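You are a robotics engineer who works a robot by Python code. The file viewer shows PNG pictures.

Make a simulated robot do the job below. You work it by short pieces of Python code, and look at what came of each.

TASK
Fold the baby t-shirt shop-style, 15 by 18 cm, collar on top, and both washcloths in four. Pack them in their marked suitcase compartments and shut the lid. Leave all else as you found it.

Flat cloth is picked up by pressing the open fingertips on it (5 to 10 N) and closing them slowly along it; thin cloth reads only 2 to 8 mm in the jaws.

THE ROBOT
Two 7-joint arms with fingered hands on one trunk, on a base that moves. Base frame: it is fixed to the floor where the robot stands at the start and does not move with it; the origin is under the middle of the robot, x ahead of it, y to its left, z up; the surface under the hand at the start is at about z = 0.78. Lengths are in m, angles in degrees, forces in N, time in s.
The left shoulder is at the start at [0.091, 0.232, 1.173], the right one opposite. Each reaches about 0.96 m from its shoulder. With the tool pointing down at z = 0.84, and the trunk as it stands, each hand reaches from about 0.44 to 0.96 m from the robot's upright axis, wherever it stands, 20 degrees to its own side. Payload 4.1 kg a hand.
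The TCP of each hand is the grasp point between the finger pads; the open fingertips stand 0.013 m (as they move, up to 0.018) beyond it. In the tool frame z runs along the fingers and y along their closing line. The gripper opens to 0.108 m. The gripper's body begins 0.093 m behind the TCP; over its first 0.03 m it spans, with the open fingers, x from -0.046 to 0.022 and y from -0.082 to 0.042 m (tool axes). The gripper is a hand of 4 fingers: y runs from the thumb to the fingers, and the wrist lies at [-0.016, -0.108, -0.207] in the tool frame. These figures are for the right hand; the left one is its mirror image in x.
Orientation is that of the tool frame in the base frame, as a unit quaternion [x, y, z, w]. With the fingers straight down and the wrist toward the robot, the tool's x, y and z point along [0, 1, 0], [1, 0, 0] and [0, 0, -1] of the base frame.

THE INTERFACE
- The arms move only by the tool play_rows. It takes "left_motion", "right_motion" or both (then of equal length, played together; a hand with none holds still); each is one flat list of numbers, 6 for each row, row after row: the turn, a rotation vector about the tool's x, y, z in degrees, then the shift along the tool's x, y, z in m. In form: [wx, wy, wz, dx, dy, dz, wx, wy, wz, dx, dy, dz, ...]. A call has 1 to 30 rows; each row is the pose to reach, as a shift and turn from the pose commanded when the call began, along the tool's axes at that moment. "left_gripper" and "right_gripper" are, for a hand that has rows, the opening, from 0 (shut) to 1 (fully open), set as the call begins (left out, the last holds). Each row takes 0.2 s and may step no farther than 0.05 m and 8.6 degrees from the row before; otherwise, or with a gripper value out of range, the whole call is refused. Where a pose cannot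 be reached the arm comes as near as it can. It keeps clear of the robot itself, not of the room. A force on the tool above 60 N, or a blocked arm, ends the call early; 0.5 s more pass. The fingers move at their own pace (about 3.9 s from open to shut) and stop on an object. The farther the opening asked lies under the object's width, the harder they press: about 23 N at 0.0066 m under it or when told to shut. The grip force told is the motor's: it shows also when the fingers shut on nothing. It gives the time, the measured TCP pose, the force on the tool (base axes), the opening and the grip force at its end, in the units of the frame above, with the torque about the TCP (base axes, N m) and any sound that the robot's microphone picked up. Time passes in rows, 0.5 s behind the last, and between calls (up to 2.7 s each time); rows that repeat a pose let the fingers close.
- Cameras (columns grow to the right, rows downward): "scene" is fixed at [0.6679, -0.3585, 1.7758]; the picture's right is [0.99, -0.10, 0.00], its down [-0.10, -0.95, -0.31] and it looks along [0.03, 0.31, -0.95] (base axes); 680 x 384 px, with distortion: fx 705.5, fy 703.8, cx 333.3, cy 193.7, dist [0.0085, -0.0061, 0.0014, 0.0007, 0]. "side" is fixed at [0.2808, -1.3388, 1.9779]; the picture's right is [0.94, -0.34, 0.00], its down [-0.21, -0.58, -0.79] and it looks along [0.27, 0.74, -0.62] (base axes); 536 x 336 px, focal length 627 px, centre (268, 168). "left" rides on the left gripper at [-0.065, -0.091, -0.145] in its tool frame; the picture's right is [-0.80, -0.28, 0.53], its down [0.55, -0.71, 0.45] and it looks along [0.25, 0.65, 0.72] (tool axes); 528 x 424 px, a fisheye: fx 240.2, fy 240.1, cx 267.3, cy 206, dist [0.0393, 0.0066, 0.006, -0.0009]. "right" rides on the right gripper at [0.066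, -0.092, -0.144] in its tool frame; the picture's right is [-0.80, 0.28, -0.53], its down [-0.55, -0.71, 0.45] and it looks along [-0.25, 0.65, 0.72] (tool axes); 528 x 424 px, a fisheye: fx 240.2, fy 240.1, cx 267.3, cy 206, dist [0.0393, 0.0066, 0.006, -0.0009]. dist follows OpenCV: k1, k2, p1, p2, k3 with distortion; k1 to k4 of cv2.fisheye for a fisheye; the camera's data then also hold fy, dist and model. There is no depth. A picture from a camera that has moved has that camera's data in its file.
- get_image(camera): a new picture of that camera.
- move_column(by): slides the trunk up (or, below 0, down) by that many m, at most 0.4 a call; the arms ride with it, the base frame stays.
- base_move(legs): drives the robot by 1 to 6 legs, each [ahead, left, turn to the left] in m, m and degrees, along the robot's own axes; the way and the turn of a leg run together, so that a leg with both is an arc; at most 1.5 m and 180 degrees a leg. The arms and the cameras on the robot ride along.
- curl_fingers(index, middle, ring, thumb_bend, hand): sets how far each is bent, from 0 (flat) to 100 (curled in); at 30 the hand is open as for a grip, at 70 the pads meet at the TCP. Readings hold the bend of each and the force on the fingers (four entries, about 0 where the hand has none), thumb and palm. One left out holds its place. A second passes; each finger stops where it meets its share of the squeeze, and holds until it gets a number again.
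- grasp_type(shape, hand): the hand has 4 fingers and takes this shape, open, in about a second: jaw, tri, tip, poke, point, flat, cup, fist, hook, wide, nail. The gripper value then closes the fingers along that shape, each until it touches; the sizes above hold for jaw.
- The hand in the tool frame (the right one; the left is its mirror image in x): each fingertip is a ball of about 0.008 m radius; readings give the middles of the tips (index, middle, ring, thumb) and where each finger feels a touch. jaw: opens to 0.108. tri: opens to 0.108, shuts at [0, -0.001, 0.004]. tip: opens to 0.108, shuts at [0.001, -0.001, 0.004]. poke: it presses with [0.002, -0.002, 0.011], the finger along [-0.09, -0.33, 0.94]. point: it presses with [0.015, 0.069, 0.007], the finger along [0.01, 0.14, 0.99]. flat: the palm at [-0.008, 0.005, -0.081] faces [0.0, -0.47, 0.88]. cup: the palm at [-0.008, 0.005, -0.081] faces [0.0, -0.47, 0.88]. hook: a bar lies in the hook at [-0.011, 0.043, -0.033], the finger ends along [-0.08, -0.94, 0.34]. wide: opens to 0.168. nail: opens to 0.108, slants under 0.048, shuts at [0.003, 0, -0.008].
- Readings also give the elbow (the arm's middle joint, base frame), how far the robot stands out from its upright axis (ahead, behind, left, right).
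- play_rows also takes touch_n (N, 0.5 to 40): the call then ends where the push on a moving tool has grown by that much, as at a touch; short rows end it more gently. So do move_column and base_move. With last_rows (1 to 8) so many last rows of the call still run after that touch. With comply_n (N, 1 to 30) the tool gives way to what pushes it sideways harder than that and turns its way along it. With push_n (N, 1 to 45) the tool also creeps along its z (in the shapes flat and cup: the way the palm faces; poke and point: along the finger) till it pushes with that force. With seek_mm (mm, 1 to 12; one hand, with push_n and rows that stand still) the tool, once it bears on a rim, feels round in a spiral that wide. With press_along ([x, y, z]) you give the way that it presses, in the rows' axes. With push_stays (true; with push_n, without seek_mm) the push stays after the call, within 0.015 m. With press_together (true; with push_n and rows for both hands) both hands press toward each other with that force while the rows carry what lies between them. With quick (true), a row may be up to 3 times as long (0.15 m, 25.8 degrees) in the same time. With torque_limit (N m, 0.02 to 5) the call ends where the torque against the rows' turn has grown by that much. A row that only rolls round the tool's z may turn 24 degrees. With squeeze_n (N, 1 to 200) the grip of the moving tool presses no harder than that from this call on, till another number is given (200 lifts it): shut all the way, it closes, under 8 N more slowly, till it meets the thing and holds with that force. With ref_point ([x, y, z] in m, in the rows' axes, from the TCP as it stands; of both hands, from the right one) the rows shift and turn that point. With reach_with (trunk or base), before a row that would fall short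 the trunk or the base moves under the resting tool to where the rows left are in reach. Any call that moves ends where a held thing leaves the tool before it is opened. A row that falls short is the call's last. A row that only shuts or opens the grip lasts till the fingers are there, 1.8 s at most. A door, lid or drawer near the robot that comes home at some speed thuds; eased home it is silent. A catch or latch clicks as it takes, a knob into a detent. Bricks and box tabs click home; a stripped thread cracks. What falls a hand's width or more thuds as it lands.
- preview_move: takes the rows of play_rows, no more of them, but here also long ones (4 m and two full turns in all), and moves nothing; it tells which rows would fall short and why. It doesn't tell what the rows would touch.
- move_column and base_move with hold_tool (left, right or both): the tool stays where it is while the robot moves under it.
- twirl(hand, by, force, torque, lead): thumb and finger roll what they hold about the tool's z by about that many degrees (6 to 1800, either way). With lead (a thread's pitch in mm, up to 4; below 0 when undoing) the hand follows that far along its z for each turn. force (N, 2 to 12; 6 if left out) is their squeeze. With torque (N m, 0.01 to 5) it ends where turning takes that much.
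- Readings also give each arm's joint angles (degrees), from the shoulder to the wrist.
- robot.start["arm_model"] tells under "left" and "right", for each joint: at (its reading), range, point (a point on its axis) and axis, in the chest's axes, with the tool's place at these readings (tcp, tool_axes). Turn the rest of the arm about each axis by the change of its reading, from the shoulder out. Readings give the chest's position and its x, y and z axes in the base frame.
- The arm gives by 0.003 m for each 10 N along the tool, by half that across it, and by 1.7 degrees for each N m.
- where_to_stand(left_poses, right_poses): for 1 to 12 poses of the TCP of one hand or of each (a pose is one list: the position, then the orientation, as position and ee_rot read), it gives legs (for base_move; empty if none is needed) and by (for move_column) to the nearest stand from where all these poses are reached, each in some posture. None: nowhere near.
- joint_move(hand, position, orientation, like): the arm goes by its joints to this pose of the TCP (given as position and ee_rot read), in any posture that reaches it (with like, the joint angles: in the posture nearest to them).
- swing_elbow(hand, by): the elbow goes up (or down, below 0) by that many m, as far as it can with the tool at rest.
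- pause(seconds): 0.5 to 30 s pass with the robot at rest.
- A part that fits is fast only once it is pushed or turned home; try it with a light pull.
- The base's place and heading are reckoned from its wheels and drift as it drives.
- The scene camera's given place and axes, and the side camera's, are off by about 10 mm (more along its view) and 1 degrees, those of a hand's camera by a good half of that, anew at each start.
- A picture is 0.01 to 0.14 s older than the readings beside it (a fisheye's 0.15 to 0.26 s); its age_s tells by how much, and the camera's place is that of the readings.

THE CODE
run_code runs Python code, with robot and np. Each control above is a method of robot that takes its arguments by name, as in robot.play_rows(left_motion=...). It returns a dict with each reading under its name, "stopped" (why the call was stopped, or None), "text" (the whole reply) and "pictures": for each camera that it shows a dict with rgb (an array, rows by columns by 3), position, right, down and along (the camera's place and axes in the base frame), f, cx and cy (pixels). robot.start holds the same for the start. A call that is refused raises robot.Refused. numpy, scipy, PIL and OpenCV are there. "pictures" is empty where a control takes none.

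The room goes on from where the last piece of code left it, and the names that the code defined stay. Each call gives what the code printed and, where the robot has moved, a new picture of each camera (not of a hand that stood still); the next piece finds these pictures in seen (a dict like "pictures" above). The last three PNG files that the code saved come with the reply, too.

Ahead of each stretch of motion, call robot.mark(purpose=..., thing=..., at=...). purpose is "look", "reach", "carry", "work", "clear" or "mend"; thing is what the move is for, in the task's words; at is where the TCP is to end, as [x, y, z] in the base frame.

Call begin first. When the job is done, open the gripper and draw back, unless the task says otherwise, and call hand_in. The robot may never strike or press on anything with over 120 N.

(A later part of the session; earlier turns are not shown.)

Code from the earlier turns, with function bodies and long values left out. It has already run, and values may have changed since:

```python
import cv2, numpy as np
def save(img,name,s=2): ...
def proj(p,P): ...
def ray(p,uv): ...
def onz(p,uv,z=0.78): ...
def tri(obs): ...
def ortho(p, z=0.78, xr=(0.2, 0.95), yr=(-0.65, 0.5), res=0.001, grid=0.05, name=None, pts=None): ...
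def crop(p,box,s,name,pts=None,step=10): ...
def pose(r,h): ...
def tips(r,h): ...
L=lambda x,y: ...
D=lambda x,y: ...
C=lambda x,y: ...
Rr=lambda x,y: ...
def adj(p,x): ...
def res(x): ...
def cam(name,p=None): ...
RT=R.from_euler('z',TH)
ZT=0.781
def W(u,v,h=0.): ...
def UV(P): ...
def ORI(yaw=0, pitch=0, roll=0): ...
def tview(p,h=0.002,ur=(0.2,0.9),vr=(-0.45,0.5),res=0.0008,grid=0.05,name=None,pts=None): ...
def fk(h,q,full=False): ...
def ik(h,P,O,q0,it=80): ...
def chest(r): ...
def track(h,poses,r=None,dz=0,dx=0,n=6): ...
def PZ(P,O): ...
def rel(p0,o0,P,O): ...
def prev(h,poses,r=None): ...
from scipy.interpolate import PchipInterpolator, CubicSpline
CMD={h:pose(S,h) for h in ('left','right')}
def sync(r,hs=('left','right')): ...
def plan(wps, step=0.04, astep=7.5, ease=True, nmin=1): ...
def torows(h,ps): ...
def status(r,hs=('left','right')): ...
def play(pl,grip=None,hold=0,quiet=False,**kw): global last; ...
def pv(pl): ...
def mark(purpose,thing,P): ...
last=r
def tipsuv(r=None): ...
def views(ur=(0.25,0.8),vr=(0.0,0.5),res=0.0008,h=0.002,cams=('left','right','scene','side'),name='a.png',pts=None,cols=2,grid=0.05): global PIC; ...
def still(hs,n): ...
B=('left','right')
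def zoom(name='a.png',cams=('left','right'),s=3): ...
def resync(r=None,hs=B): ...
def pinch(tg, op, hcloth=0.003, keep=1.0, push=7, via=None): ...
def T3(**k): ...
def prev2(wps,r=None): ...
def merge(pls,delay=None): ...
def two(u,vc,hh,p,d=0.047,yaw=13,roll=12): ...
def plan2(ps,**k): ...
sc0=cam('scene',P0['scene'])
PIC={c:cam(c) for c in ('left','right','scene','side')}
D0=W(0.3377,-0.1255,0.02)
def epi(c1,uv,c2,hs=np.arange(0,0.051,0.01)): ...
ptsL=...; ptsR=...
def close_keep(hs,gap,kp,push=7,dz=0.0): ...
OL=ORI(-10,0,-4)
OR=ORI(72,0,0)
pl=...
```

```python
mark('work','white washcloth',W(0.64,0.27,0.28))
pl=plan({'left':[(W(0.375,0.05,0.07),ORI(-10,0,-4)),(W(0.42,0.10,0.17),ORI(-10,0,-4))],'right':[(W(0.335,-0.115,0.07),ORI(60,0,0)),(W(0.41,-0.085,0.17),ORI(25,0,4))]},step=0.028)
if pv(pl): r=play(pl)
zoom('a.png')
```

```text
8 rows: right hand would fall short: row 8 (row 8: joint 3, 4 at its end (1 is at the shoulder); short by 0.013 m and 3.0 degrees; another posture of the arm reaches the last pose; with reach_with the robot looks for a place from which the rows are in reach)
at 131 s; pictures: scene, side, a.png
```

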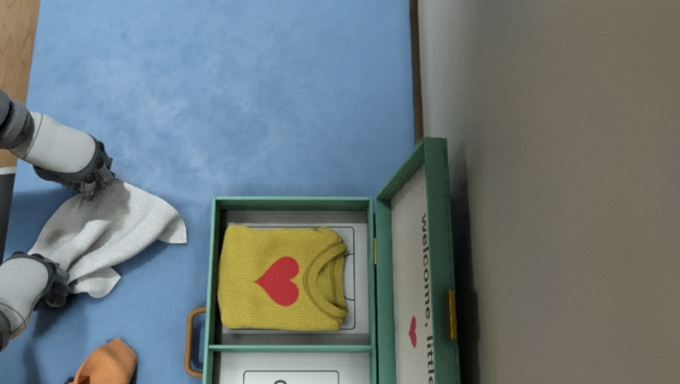

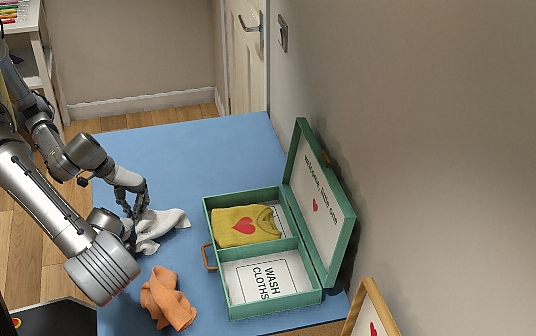

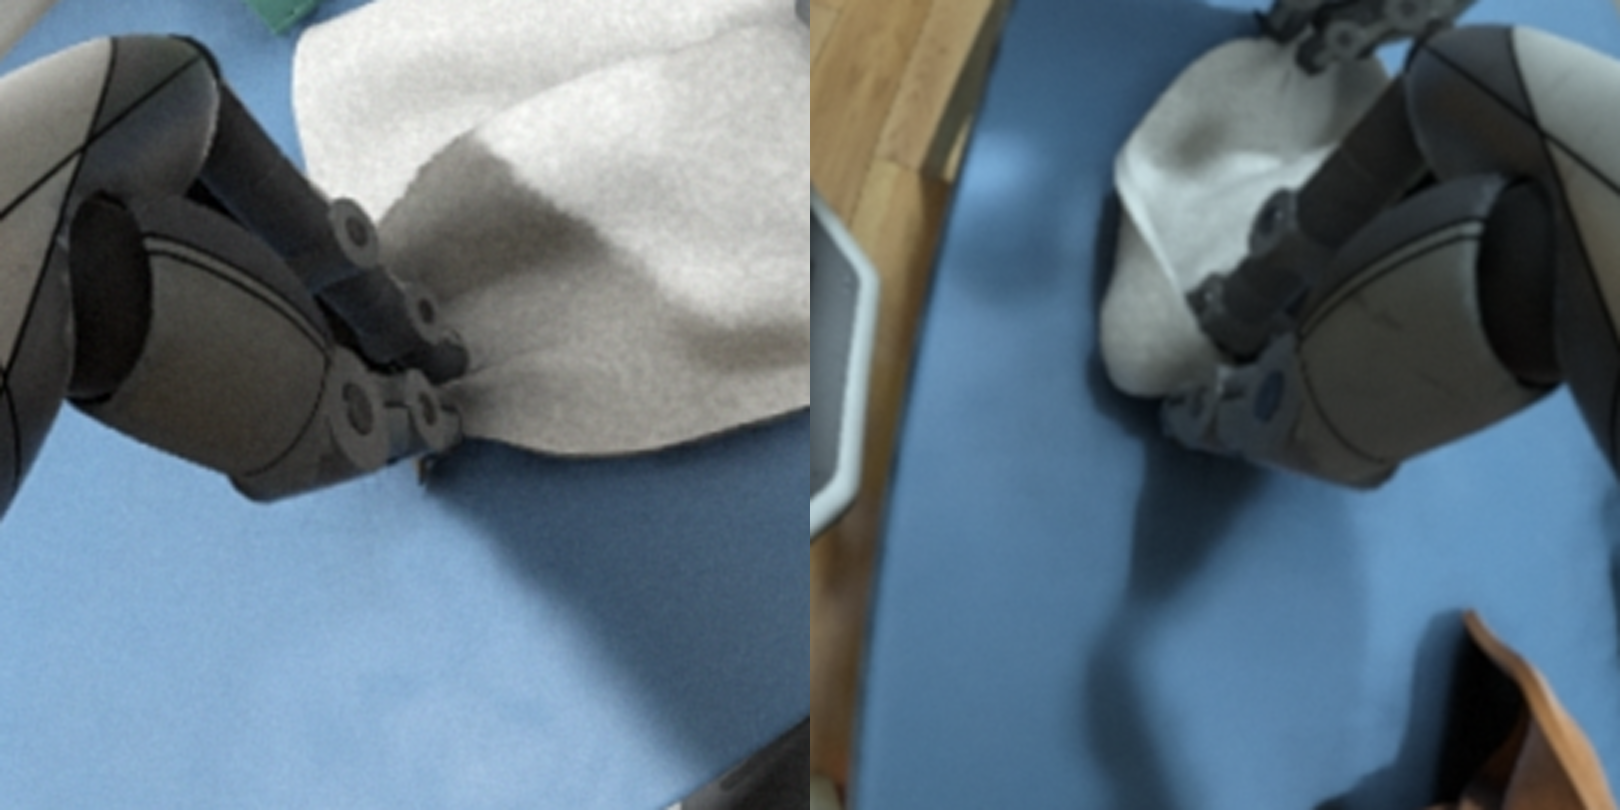

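```python
pl=plan({'left':[(W(0.385,0.065,0.065),ORI(-10,2,-4)),(W(0.455,0.165,0.16),ORI(-10,8,-4))],'right':[(W(0.35,-0.10,0.065),ORI(62,2,0)),(W(0.45,-0.025,0.16),ORI(28,8,4))]},step=0.028)
if pv(pl): r=play(pl)
zoom('a.png')
```

```text
9 rows: every row is in reach
left uvh [0.4558 0.1647 0.1601] err [ 0.0007 -0.0004  0.0001] 0.2 F [-0.9, 0.9, 0.7] w 0.0 gf 22.6 ff [0.0, 0.0, 0.0, 0.0, 0.0, 0.1] q [17, 42, -56, 138, 2, -79, 60]
right uvh [ 0.4489 -0.0241  0.1591] err [-0.001   0.001  -0.0009] 0.4 F [0.6, 0.1, 0.4] w 0.0 gf 22.4 ff [0.0, 0.1, 0.0, 0.0, 0.1, 0.1] q [46, 52, -92, 139, -4, -74, 91]
t 134.0 stopped None []
at 134 s; pictures: scene, right, left, side, a.png
```

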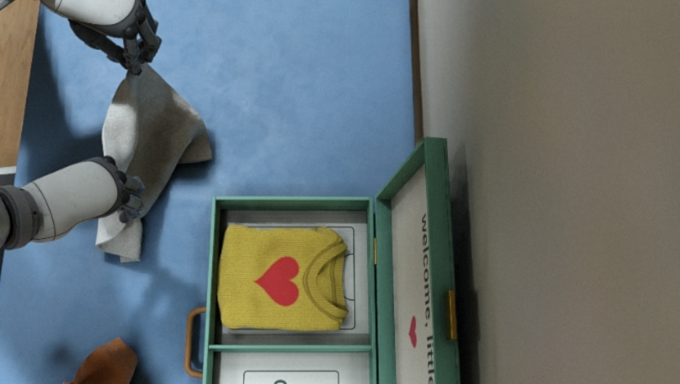

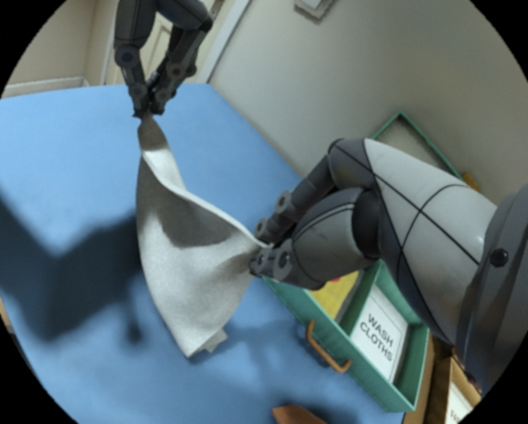

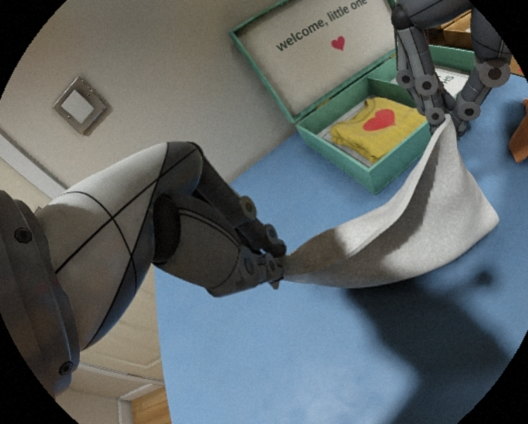

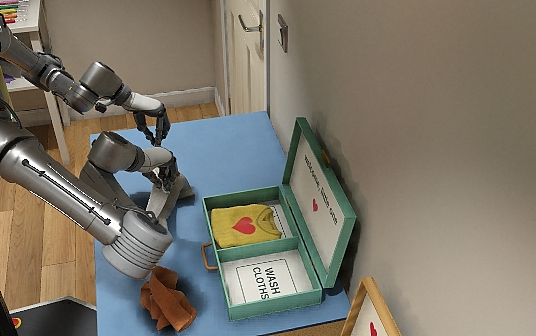

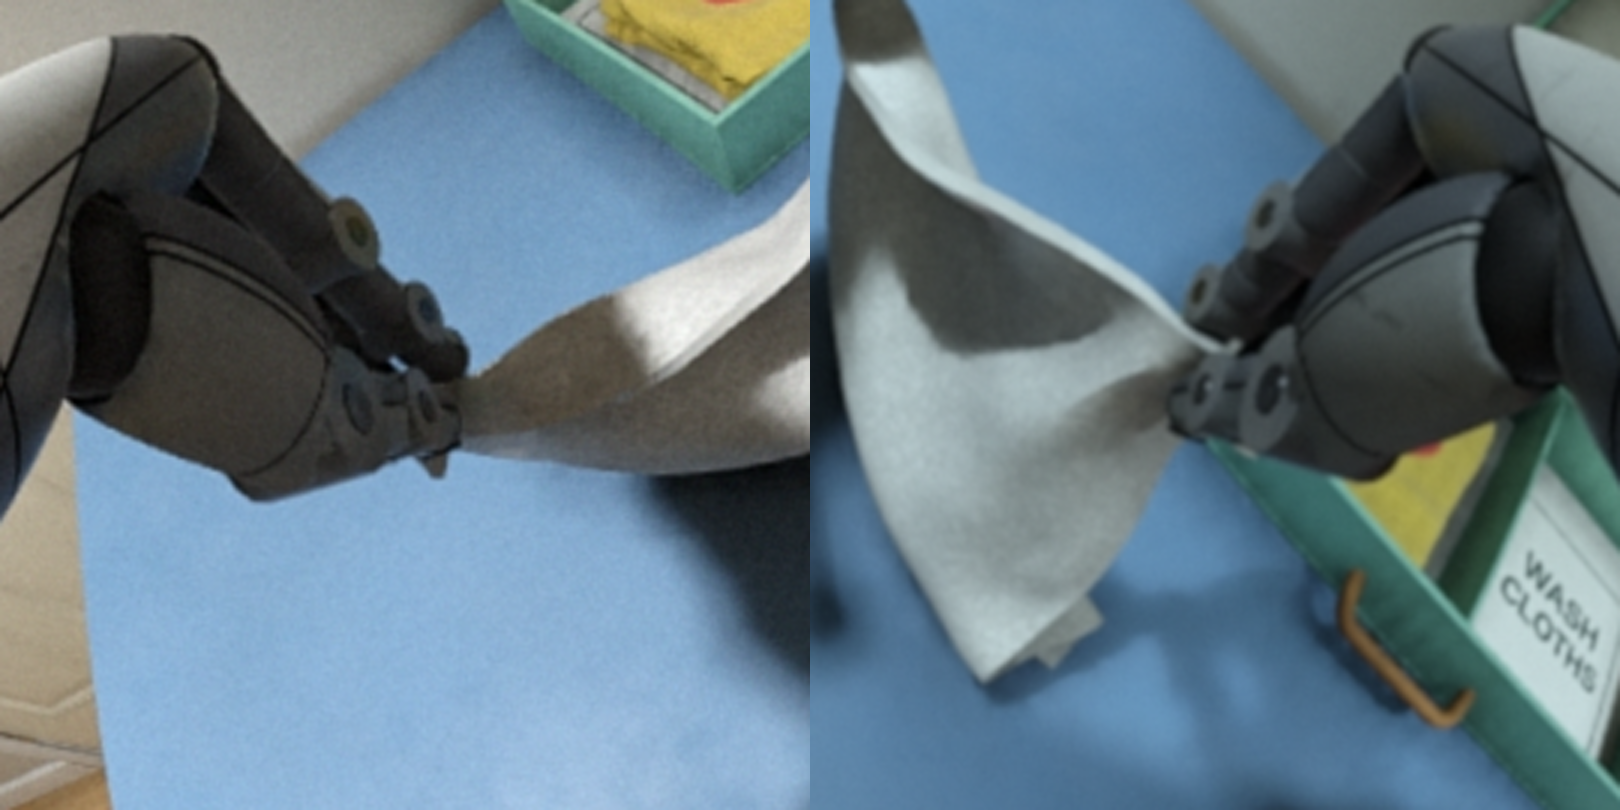

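```python
PIC={c:cam(c) for c in ('left','right','scene','side')}
def curve3(c1,pts1,c2,pts2):
    p2=np.array(pts2,float); s=np.r_[0,np.cumsum(np.linalg.norm(np.diff(p2,axis=0),axis=1))]; dense=PchipInterpolator(s,p2)(np.linspace(0,s[-1],200)); out=[]
    for uv in pts1:
        best=min(((np.abs(np.array(e)).sum(),tuple(X)) for X,e in (tri([(PIC[c1],uv),(PIC[c2],q)]) for q in dense)))
        out.append(UV(np.array(best[1]))); print(uv,out[-1].round(3),round(best[0],1))
    return np.array(out)
crop(PIC['left'],(260,90,520,310),4,'a.png'); crop(PIC['right'],(110,90,300,370),4,'b.png')
c=curve3('right',[(141,135),(142,152),(152,172),(168,188),(195,198),(222,212),(245,229)],'left',[(285,272),(315,265),(345,257),(380,235),(402,205),(418,170),(434,140),(447,120)])
pp=np.vstack([UV(tips(last,'left')[3]),c,UV(tips(last,'right')[3])]); print(np.linalg.norm(np.diff(pp,axis=0),axis=1).sum())
```

```text
(141, 135) [0.398 0.08  0.193] 0.0
(142, 152) [0.405 0.085 0.172] 0.0
(152, 172) [0.445 0.117 0.104] 0.0
(168, 188) [0.496 0.137 0.035] 0.0
(195, 198) [0.426 0.04  0.162] 0.4
(222, 212) [0.429 0.017 0.173] 0.4
(245, 229) [ 0.43  -0.002  0.178] 0.0
0.5575611142628484
at 134 s; pictures: a.png, b.png
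```

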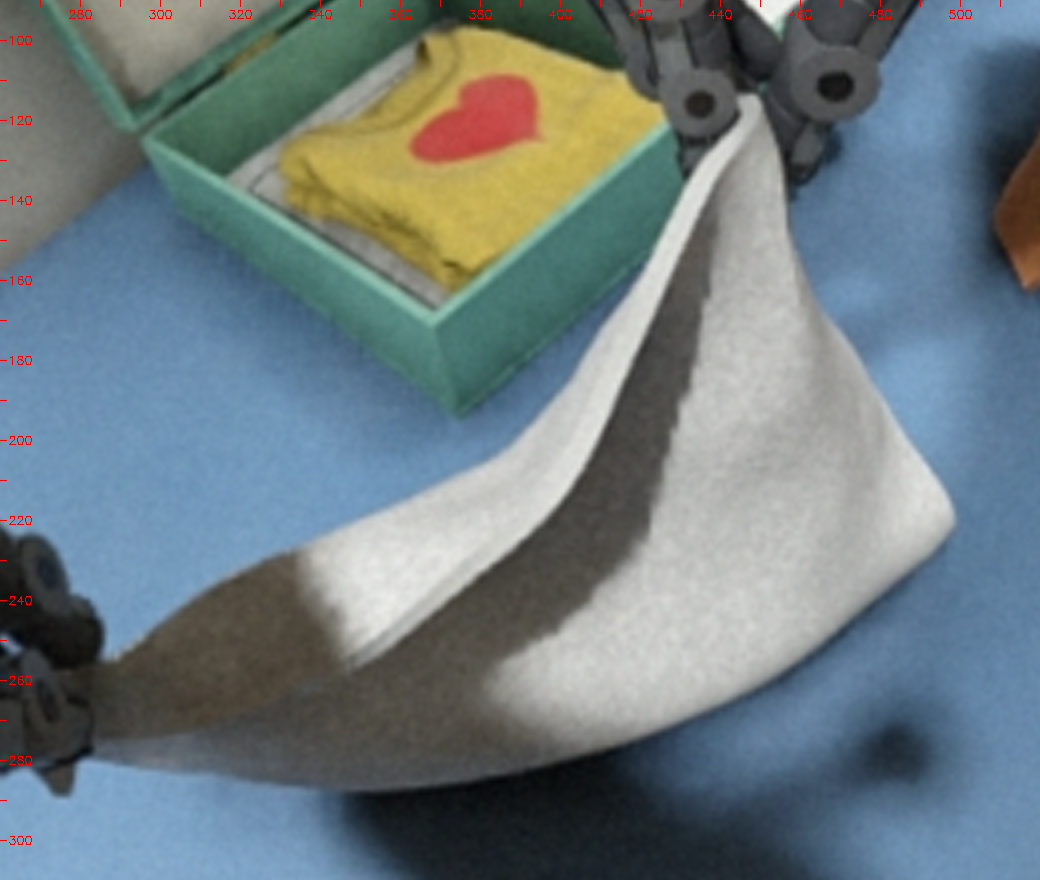

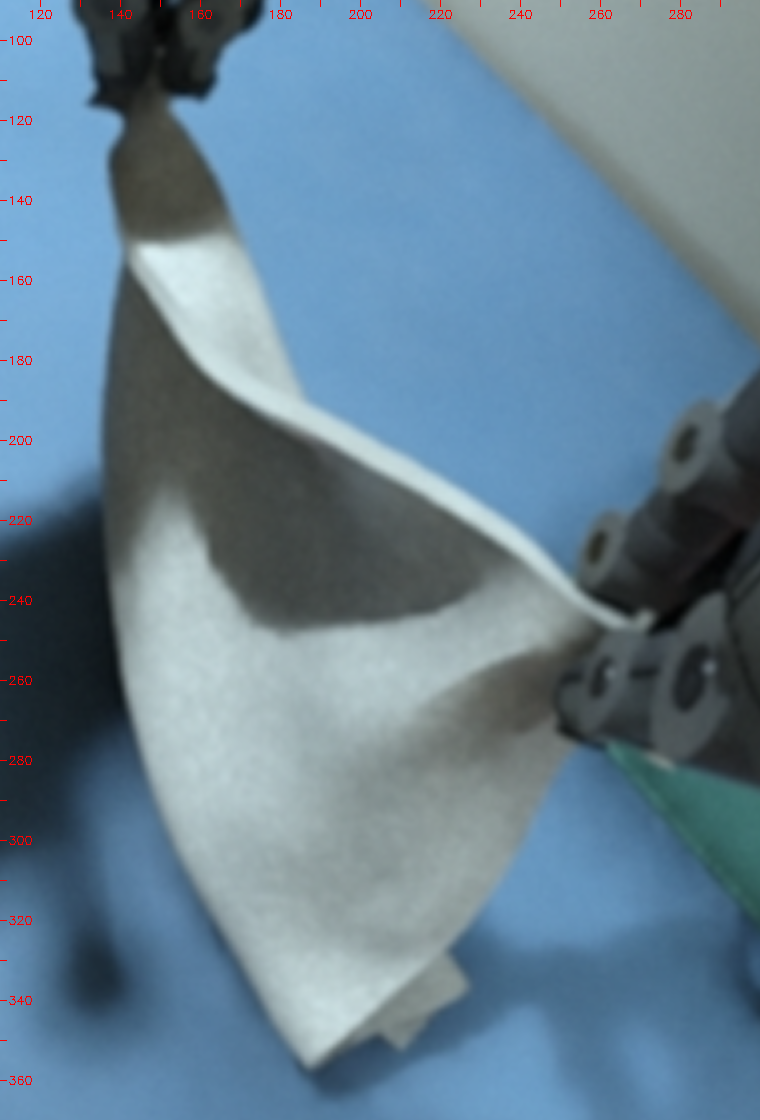

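```python
pl=plan({'left':[(W(0.54,0.25,0.25),ORI(-10,5,-3)),(W(0.67,0.305,0.275),ORI(-10,0,-3))],'right':[(W(0.54,0.052,0.25),ORI(18,5,3)),(W(0.67,0.10,0.275),ORI(12,0,3))]},step=0.032)
if pv(pl): r=play(pl)
PIC={c:cam(c) for c in ('left','right','scene','side')}
crop(PIC['side'],(170,60,300,220),6,'c.png')
```

```text
11 rows: every row is in reach
left uvh [0.67   0.3049 0.2762] err [-0.     -0.0001  0.0012] 0.4 F [-1.9, 0.0, 0.0] w 0.0 gf 23.1 ff [0.1, 0.1, 0.1, 0.1, 0.1, 0.0] q [46, 51, -40, 108, 49, -73, 40]
right uvh [0.6687 0.1006 0.2748] err [-0.0012  0.0007 -0.0002] 0.5 F [0.5, 1.0, -1.0] w 0.0 gf 22.6 ff [0.0, 0.0, 0.0, 0.0, 0.0, 0.0] q [73, 33, -74, 105, 41, -79, 85]
t 137.6 stopped None []
at 138 s; pictures: scene, right, left, side, c.png
```

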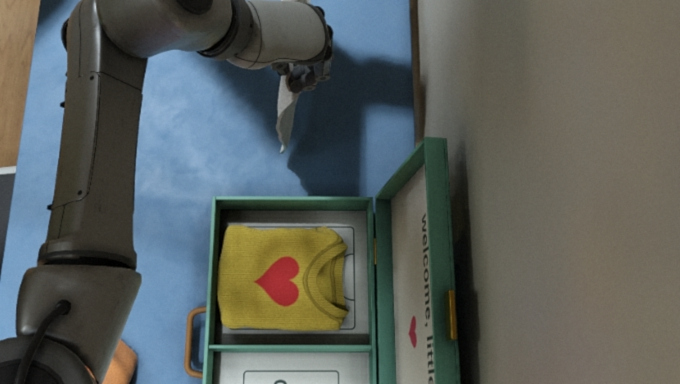

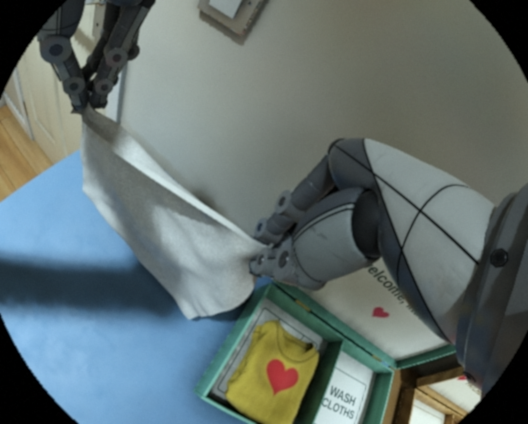

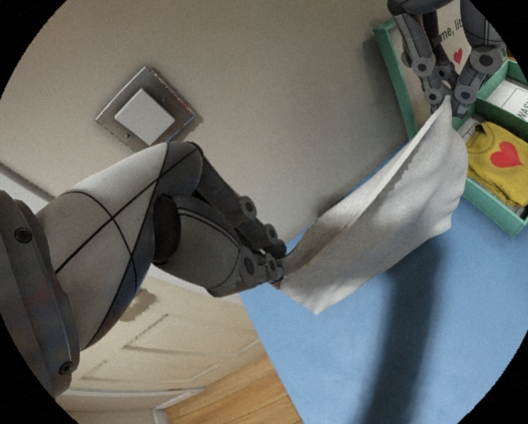

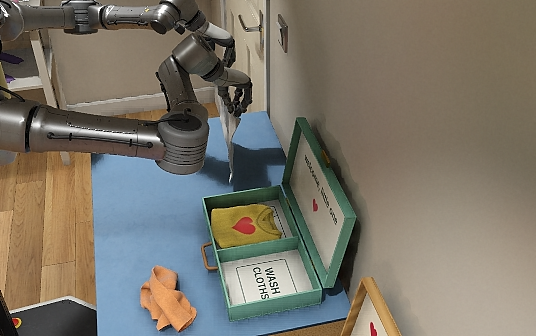

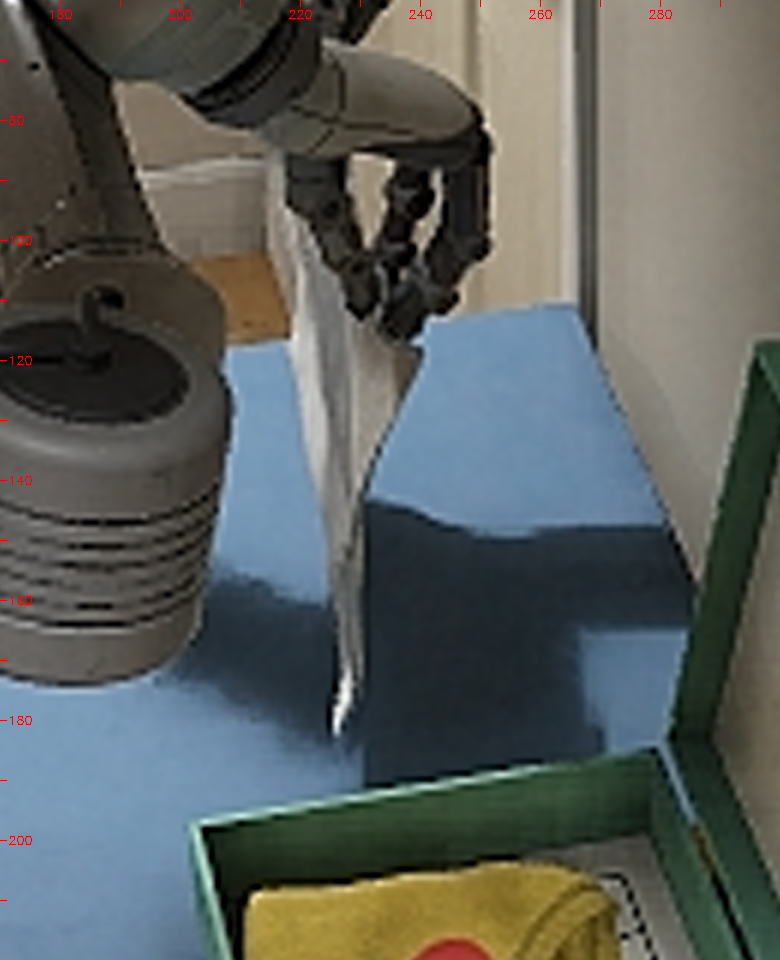

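```python
c1=T3(side=(226,183),scene=(282,152),right=(192,319),left=(450,230))
c2=T3(right=(84,190),left=(316,315)); print(np.linalg.norm(c1-c2))
print(UV(tips(last,'left')[3]),UV(tips(last,'right')[3]))
```

```text
[0.6421 0.0901 0.0265] [[2.7, -0.4], [-3.0, 0.4], [-3.7, 1.8], [-0.4, -1.7]]
[0.6646 0.3399 0.0794] [[-0.8, 0.7], [-0.6, -0.9]]
0.25639411332365114
[0.65746967 0.30628674 0.272463  ] [0.65868243 0.0997648  0.27077845]
at 138 s; pictures: none, as the robot has not moved
```

```python
mark('work','white washcloth',W(0.40,0.31,0.035))
path=[(0.648,0.245,0,0.210),(0.53,0.145,5,0.215),(0.43,0.052,10,0.216),(0.395,0.035,10,0.216)]
pl=plan({'left':[(W(u,0.2025+d/2,hh),ORI(-8,p,-3)) for u,hh,p,d in path],'right':[(W(u,0.2025-d/2,hh),ORI(10,p,3)) for u,hh,p,d in path]},step=0.026)
if pv(pl): r=play(pl)
views(ur=(0.33,0.73),vr=(0.02,0.40),res=0.0005,h=0.004,pts=tipsuv())
```

```text
16 rows: every row is in reach
left uvh [0.3955 0.3092 0.0355] err [ 0.0003 -0.0014  0.0005] 0.4 F [-0.3, -2.2, 1.2] w 0.0 gf 23.8 ff [0.1, 0.1, 0.0, 0.0, 0.0, 0.0] q [-12, 49, -39, 124, -5, -42, 51]
right uvh [0.3939 0.0947 0.0333] err [-0.0011  0.0003 -0.0017] 0.3 F [2.1, 1.2, 0.3] w 0.0 gf 23.5 ff [0.0, 0.0, 0.0, 0.1, 0.0, 0.0] q [43, 20, -105, 114, -11, -97, 114]
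t 142.3 stopped None []
at 142 s; pictures: scene, right, left, side, a.png
```

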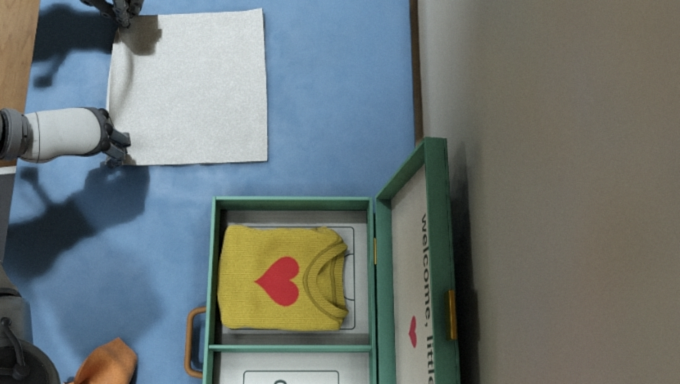

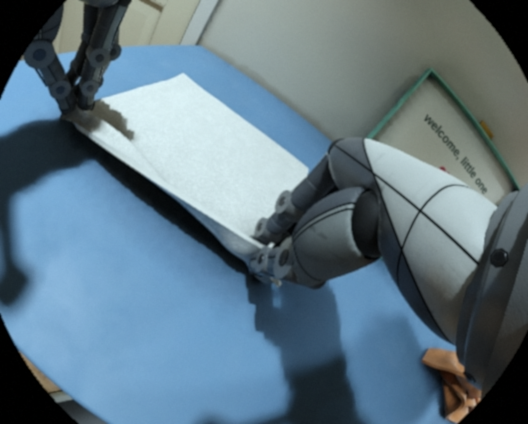

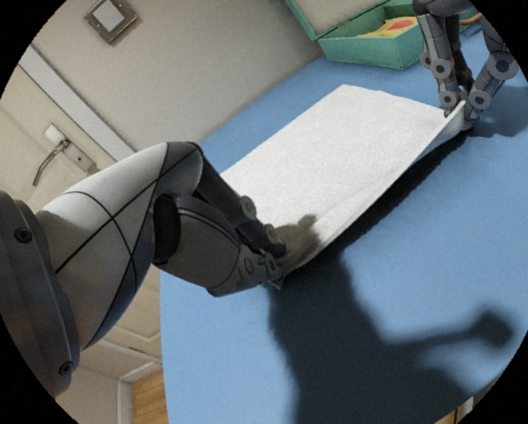

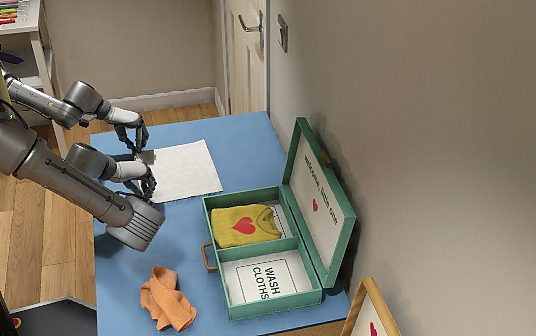

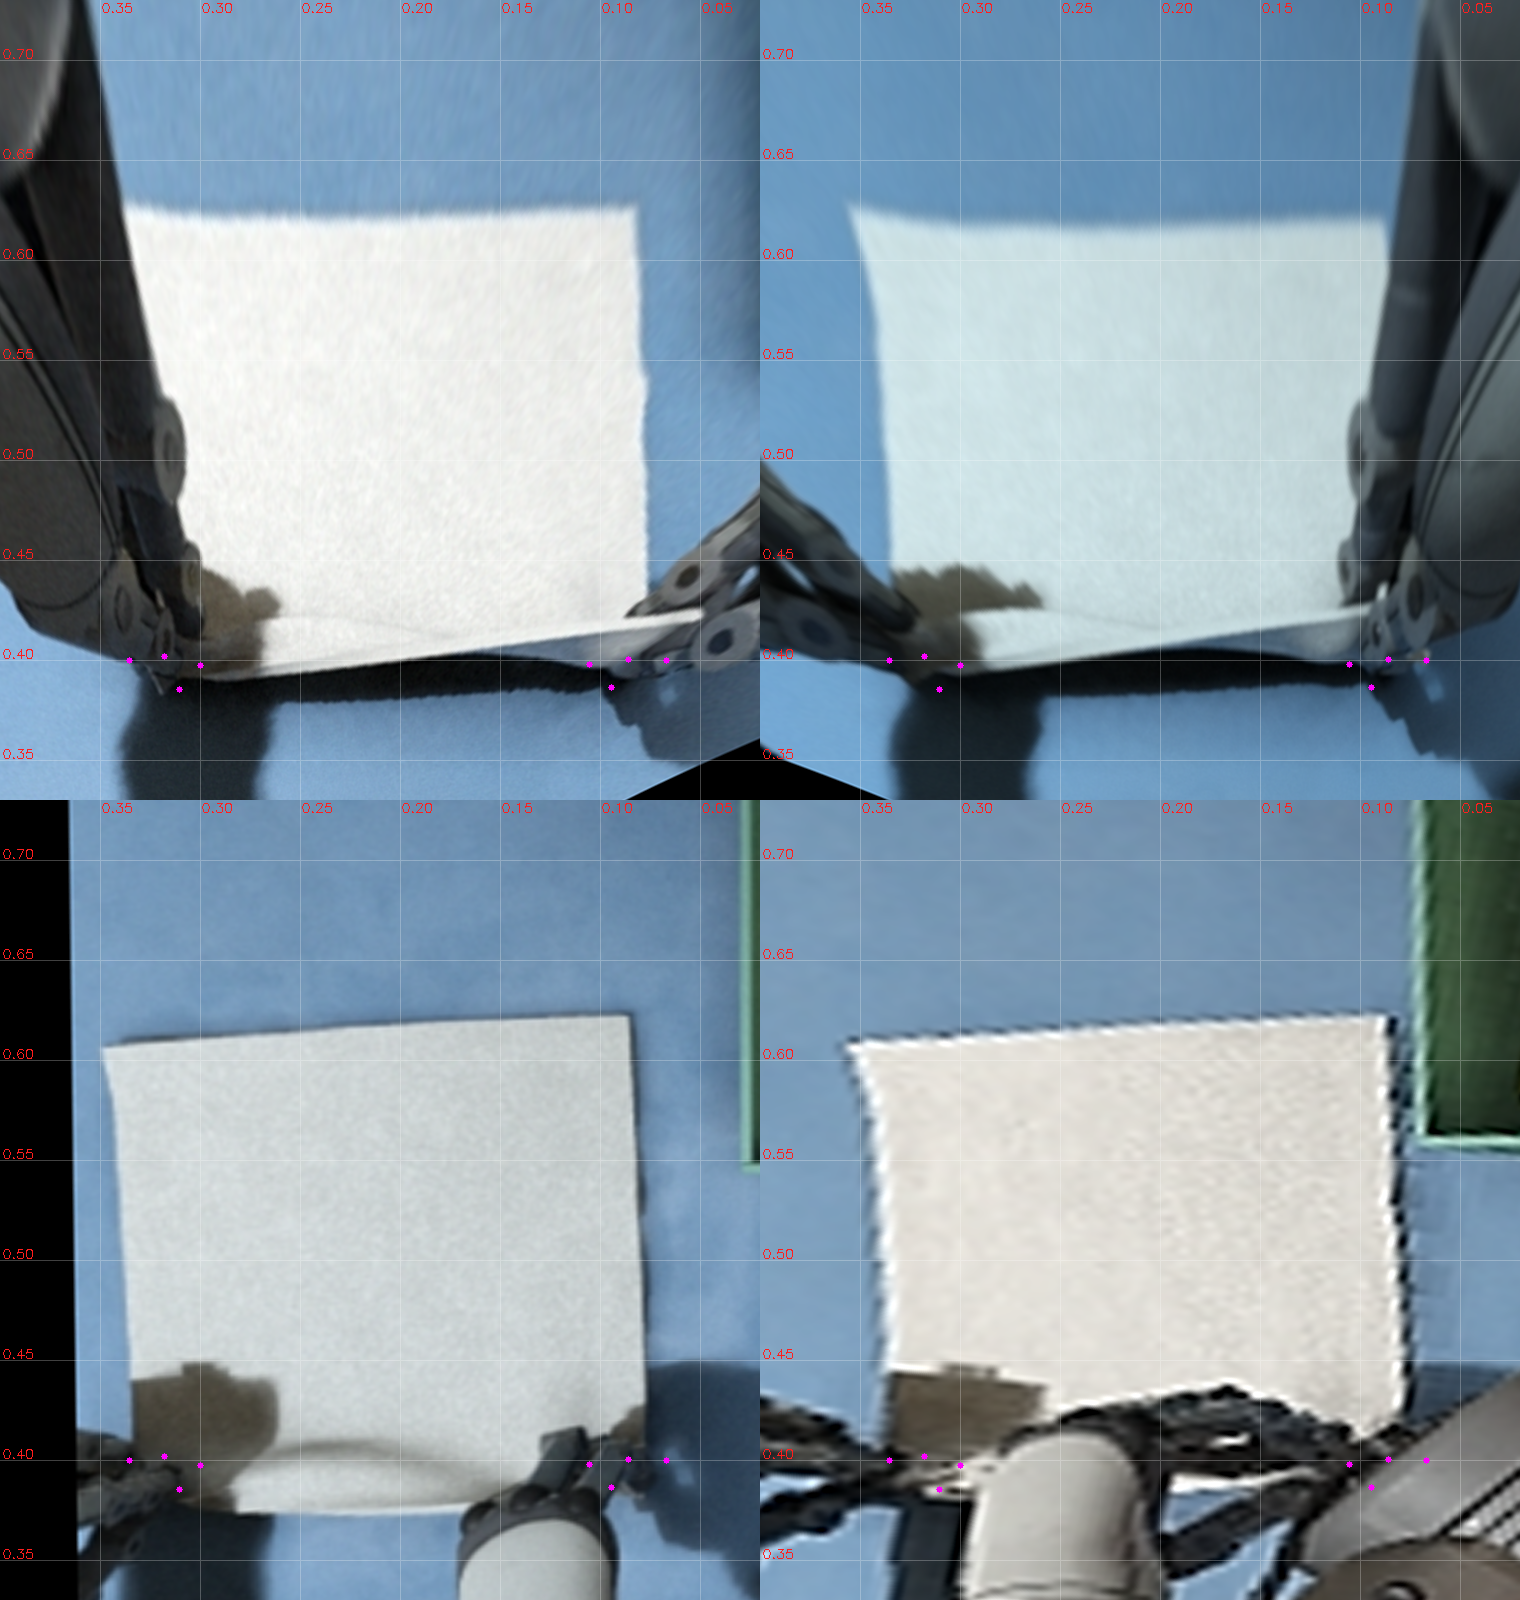

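```python
def arc(h,u0,v0,u1,v1,yaw,roll,p0,p1,h1,apex):
    out=[]
    for f,hh in [(0.13,0.55*apex+0.022),(0.33,0.93*apex+0.005),(0.55,apex),(0.80,0.72*apex),(0.94,0.25*apex+0.75*h1),(1,h1)]:
        out.append((W(u0+(u1-u0)*f,v0+(v1-v0)*f,hh),ORI(yaw,p0+(p1-p0)*f,roll)))
    return out
mark('work','white washcloth',W(0.58,0.32,0.025))
pl=plan({'left':arc('left',0.395,0.3105,0.581,0.320,-6,-3,10,-20,0.026,0.10),'right':arc('right',0.395,0.0945,0.606,0.104,10,3,10,-20,0.026,0.108)},step=0.026)
if pv(pl): r=play(pl)
views(ur=(0.42,0.70),vr=(0.02,0.40),res=0.0005,h=0.005,pts=tipsuv()); zoom('b.png')
```

```text
12 rows: every row is in reach
left uvh [0.5818 0.3189 0.0288] err [ 0.0007 -0.0012  0.0028] 0.2 F [-0.5, -1.8, 1.3] w 0.0 gf 23.4 ff [0.0, 0.0, 0.0, 0.0, 0.0, 0.1] q [33, 43, -49, 94, 45, -69, 36]
right uvh [0.6054 0.1056 0.0272] err [-0.0005  0.0016  0.0012] 0.2 F [1.2, 2.6, 2.2] w 0.0 gf 23.1 ff [0.0, 0.1, 0.0, 0.0, 0.1, 0.0] q [58, 20, -82, 82, 44, -68, 78]
t 145.4 stopped None []
at 145 s; pictures: scene, right, left, side, a.png, b.png
```

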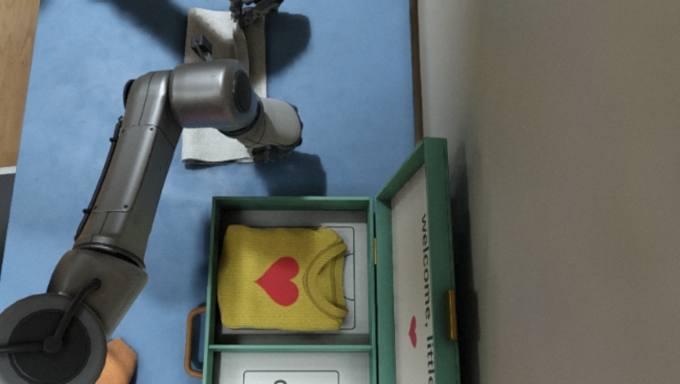

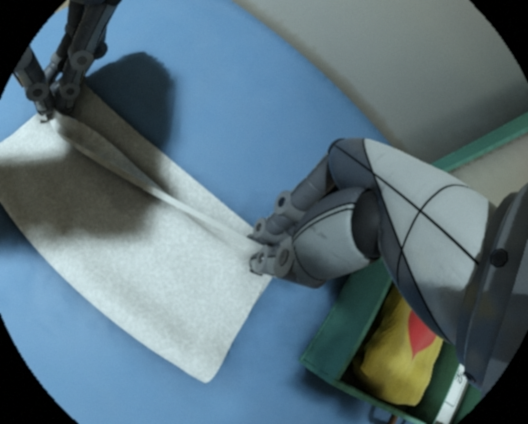

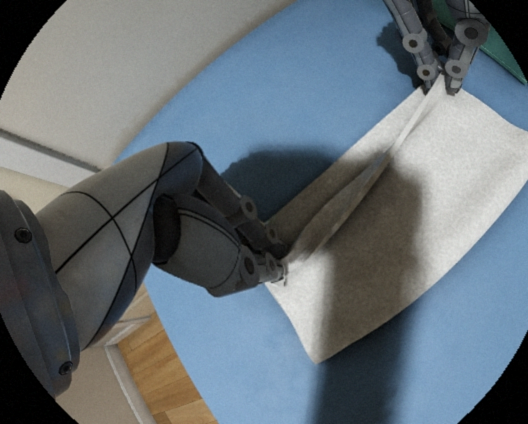

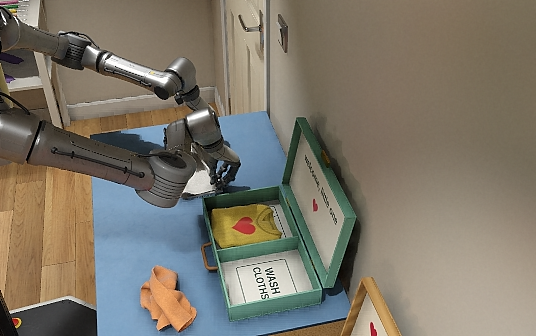

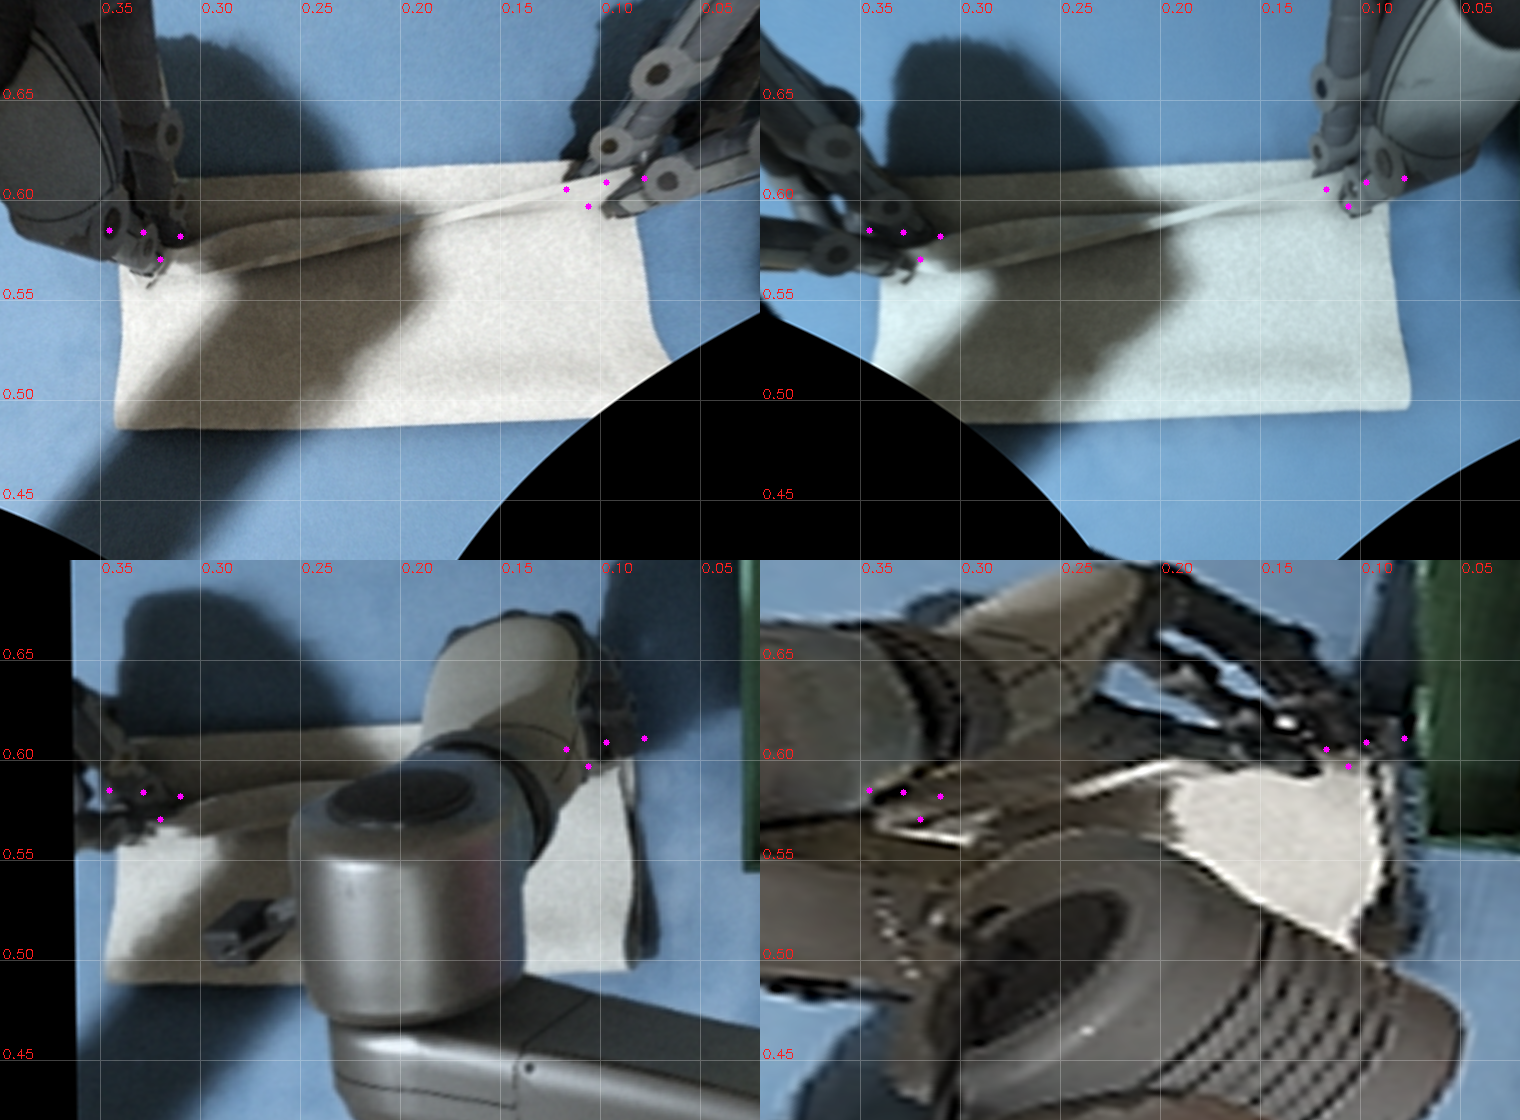

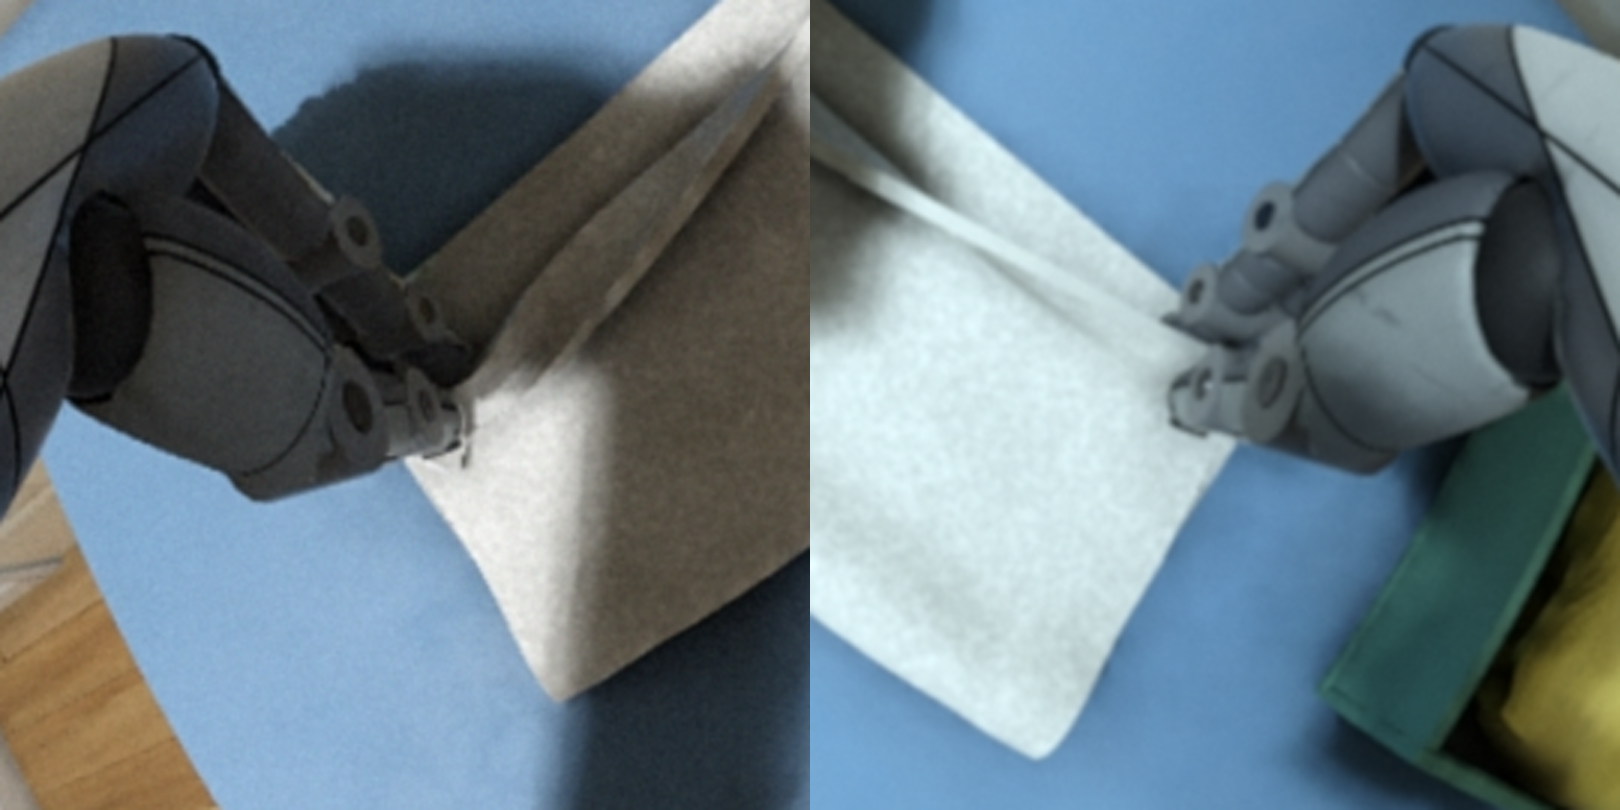

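```python
mark('clear','white washcloth',W(0.63,0.33,0.08))
r=play({h:[(CMD[h][0]+RT.apply([0.003*(i+1),0,0]),CMD[h][1]) for i in range(3)] for h in B},grip={'left':0.22,'right':0.22},quiet=True)
pl=plan({'left':[(W(0.61,0.322,0.024),ORI(-6,-6,-3)),(W(0.638,0.325,0.023),ORI(-6,0,-3)),(W(0.635,0.33,0.05),ORI(-12,0,-3)),(W(0.60,0.35,0.09),ORI(-25,0,-3))],
         'right':[(W(0.635,0.105,0.025),ORI(10,-6,3)),(W(0.655,0.106,0.025),ORI(10,0,3)),(W(0.652,0.11,0.05),ORI(16,0,3)),(W(0.63,0.13,0.09),ORI(30,0,3))]},step=0.018,astep=6.5)
if pv(pl): r=play(pl)
views(ur=(0.42,0.70),vr=(0.02,0.40),res=0.0005,h=0.007)
OL=ORI(-90,0,5); OR=ORI(90,0,5)
prev2({'left':[(W(0.50,0.35,0.08),ORI(-70)),(W(0.508,0.325,0.06),OL),(W(0.508,0.325,0.015),OL),(W(0.51,0.21,0.1),OL),(W(0.515,0.11,0.03),ORI(-90,-10,5))],
       'right':[(W(0.61,0.22,0.08),ORI(70)),(W(0.59,0.325,0.06),OR),(W(0.59,0.325,0.015),OR),(W(0.595,0.21,0.1),OR),(W(0.60,0.11,0.03),ORI(90,20,5))]})
```

```text
10 rows: every row is in reach
left uvh [0.6004 0.3504 0.0907] err [0.0004 0.0004 0.0007] 0.5 F [-0.9, -0.2, 0.8] w 0.0243 gf 0.0 ff [0.0, 0.0, 0.0, 0.0, 0.0, 0.1] q [30, 56, -48, 103, 50, -46, 18]
right uvh [0.6289 0.1305 0.0892] err [-0.0011  0.0006 -0.0008] 0.4 F [2.8, -2.0, -0.8] w 0.0261 gf 0.1 ff [0.0, 0.0, 0.0, 0.0, 0.0, 0.0] q [61, 26, -86, 93, 26, -56, 77]
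t 149.1 stopped None []
right hand would fall short: row 3 (row 3: the arm would meet the robot's body; short by 0.038 m and 0.0 degrees; another posture of the arm reaches the last pose; with reach_with the robot looks for a place from which the rows are in reach)
at 149 s; pictures: scene, right, left, side, a.png
```

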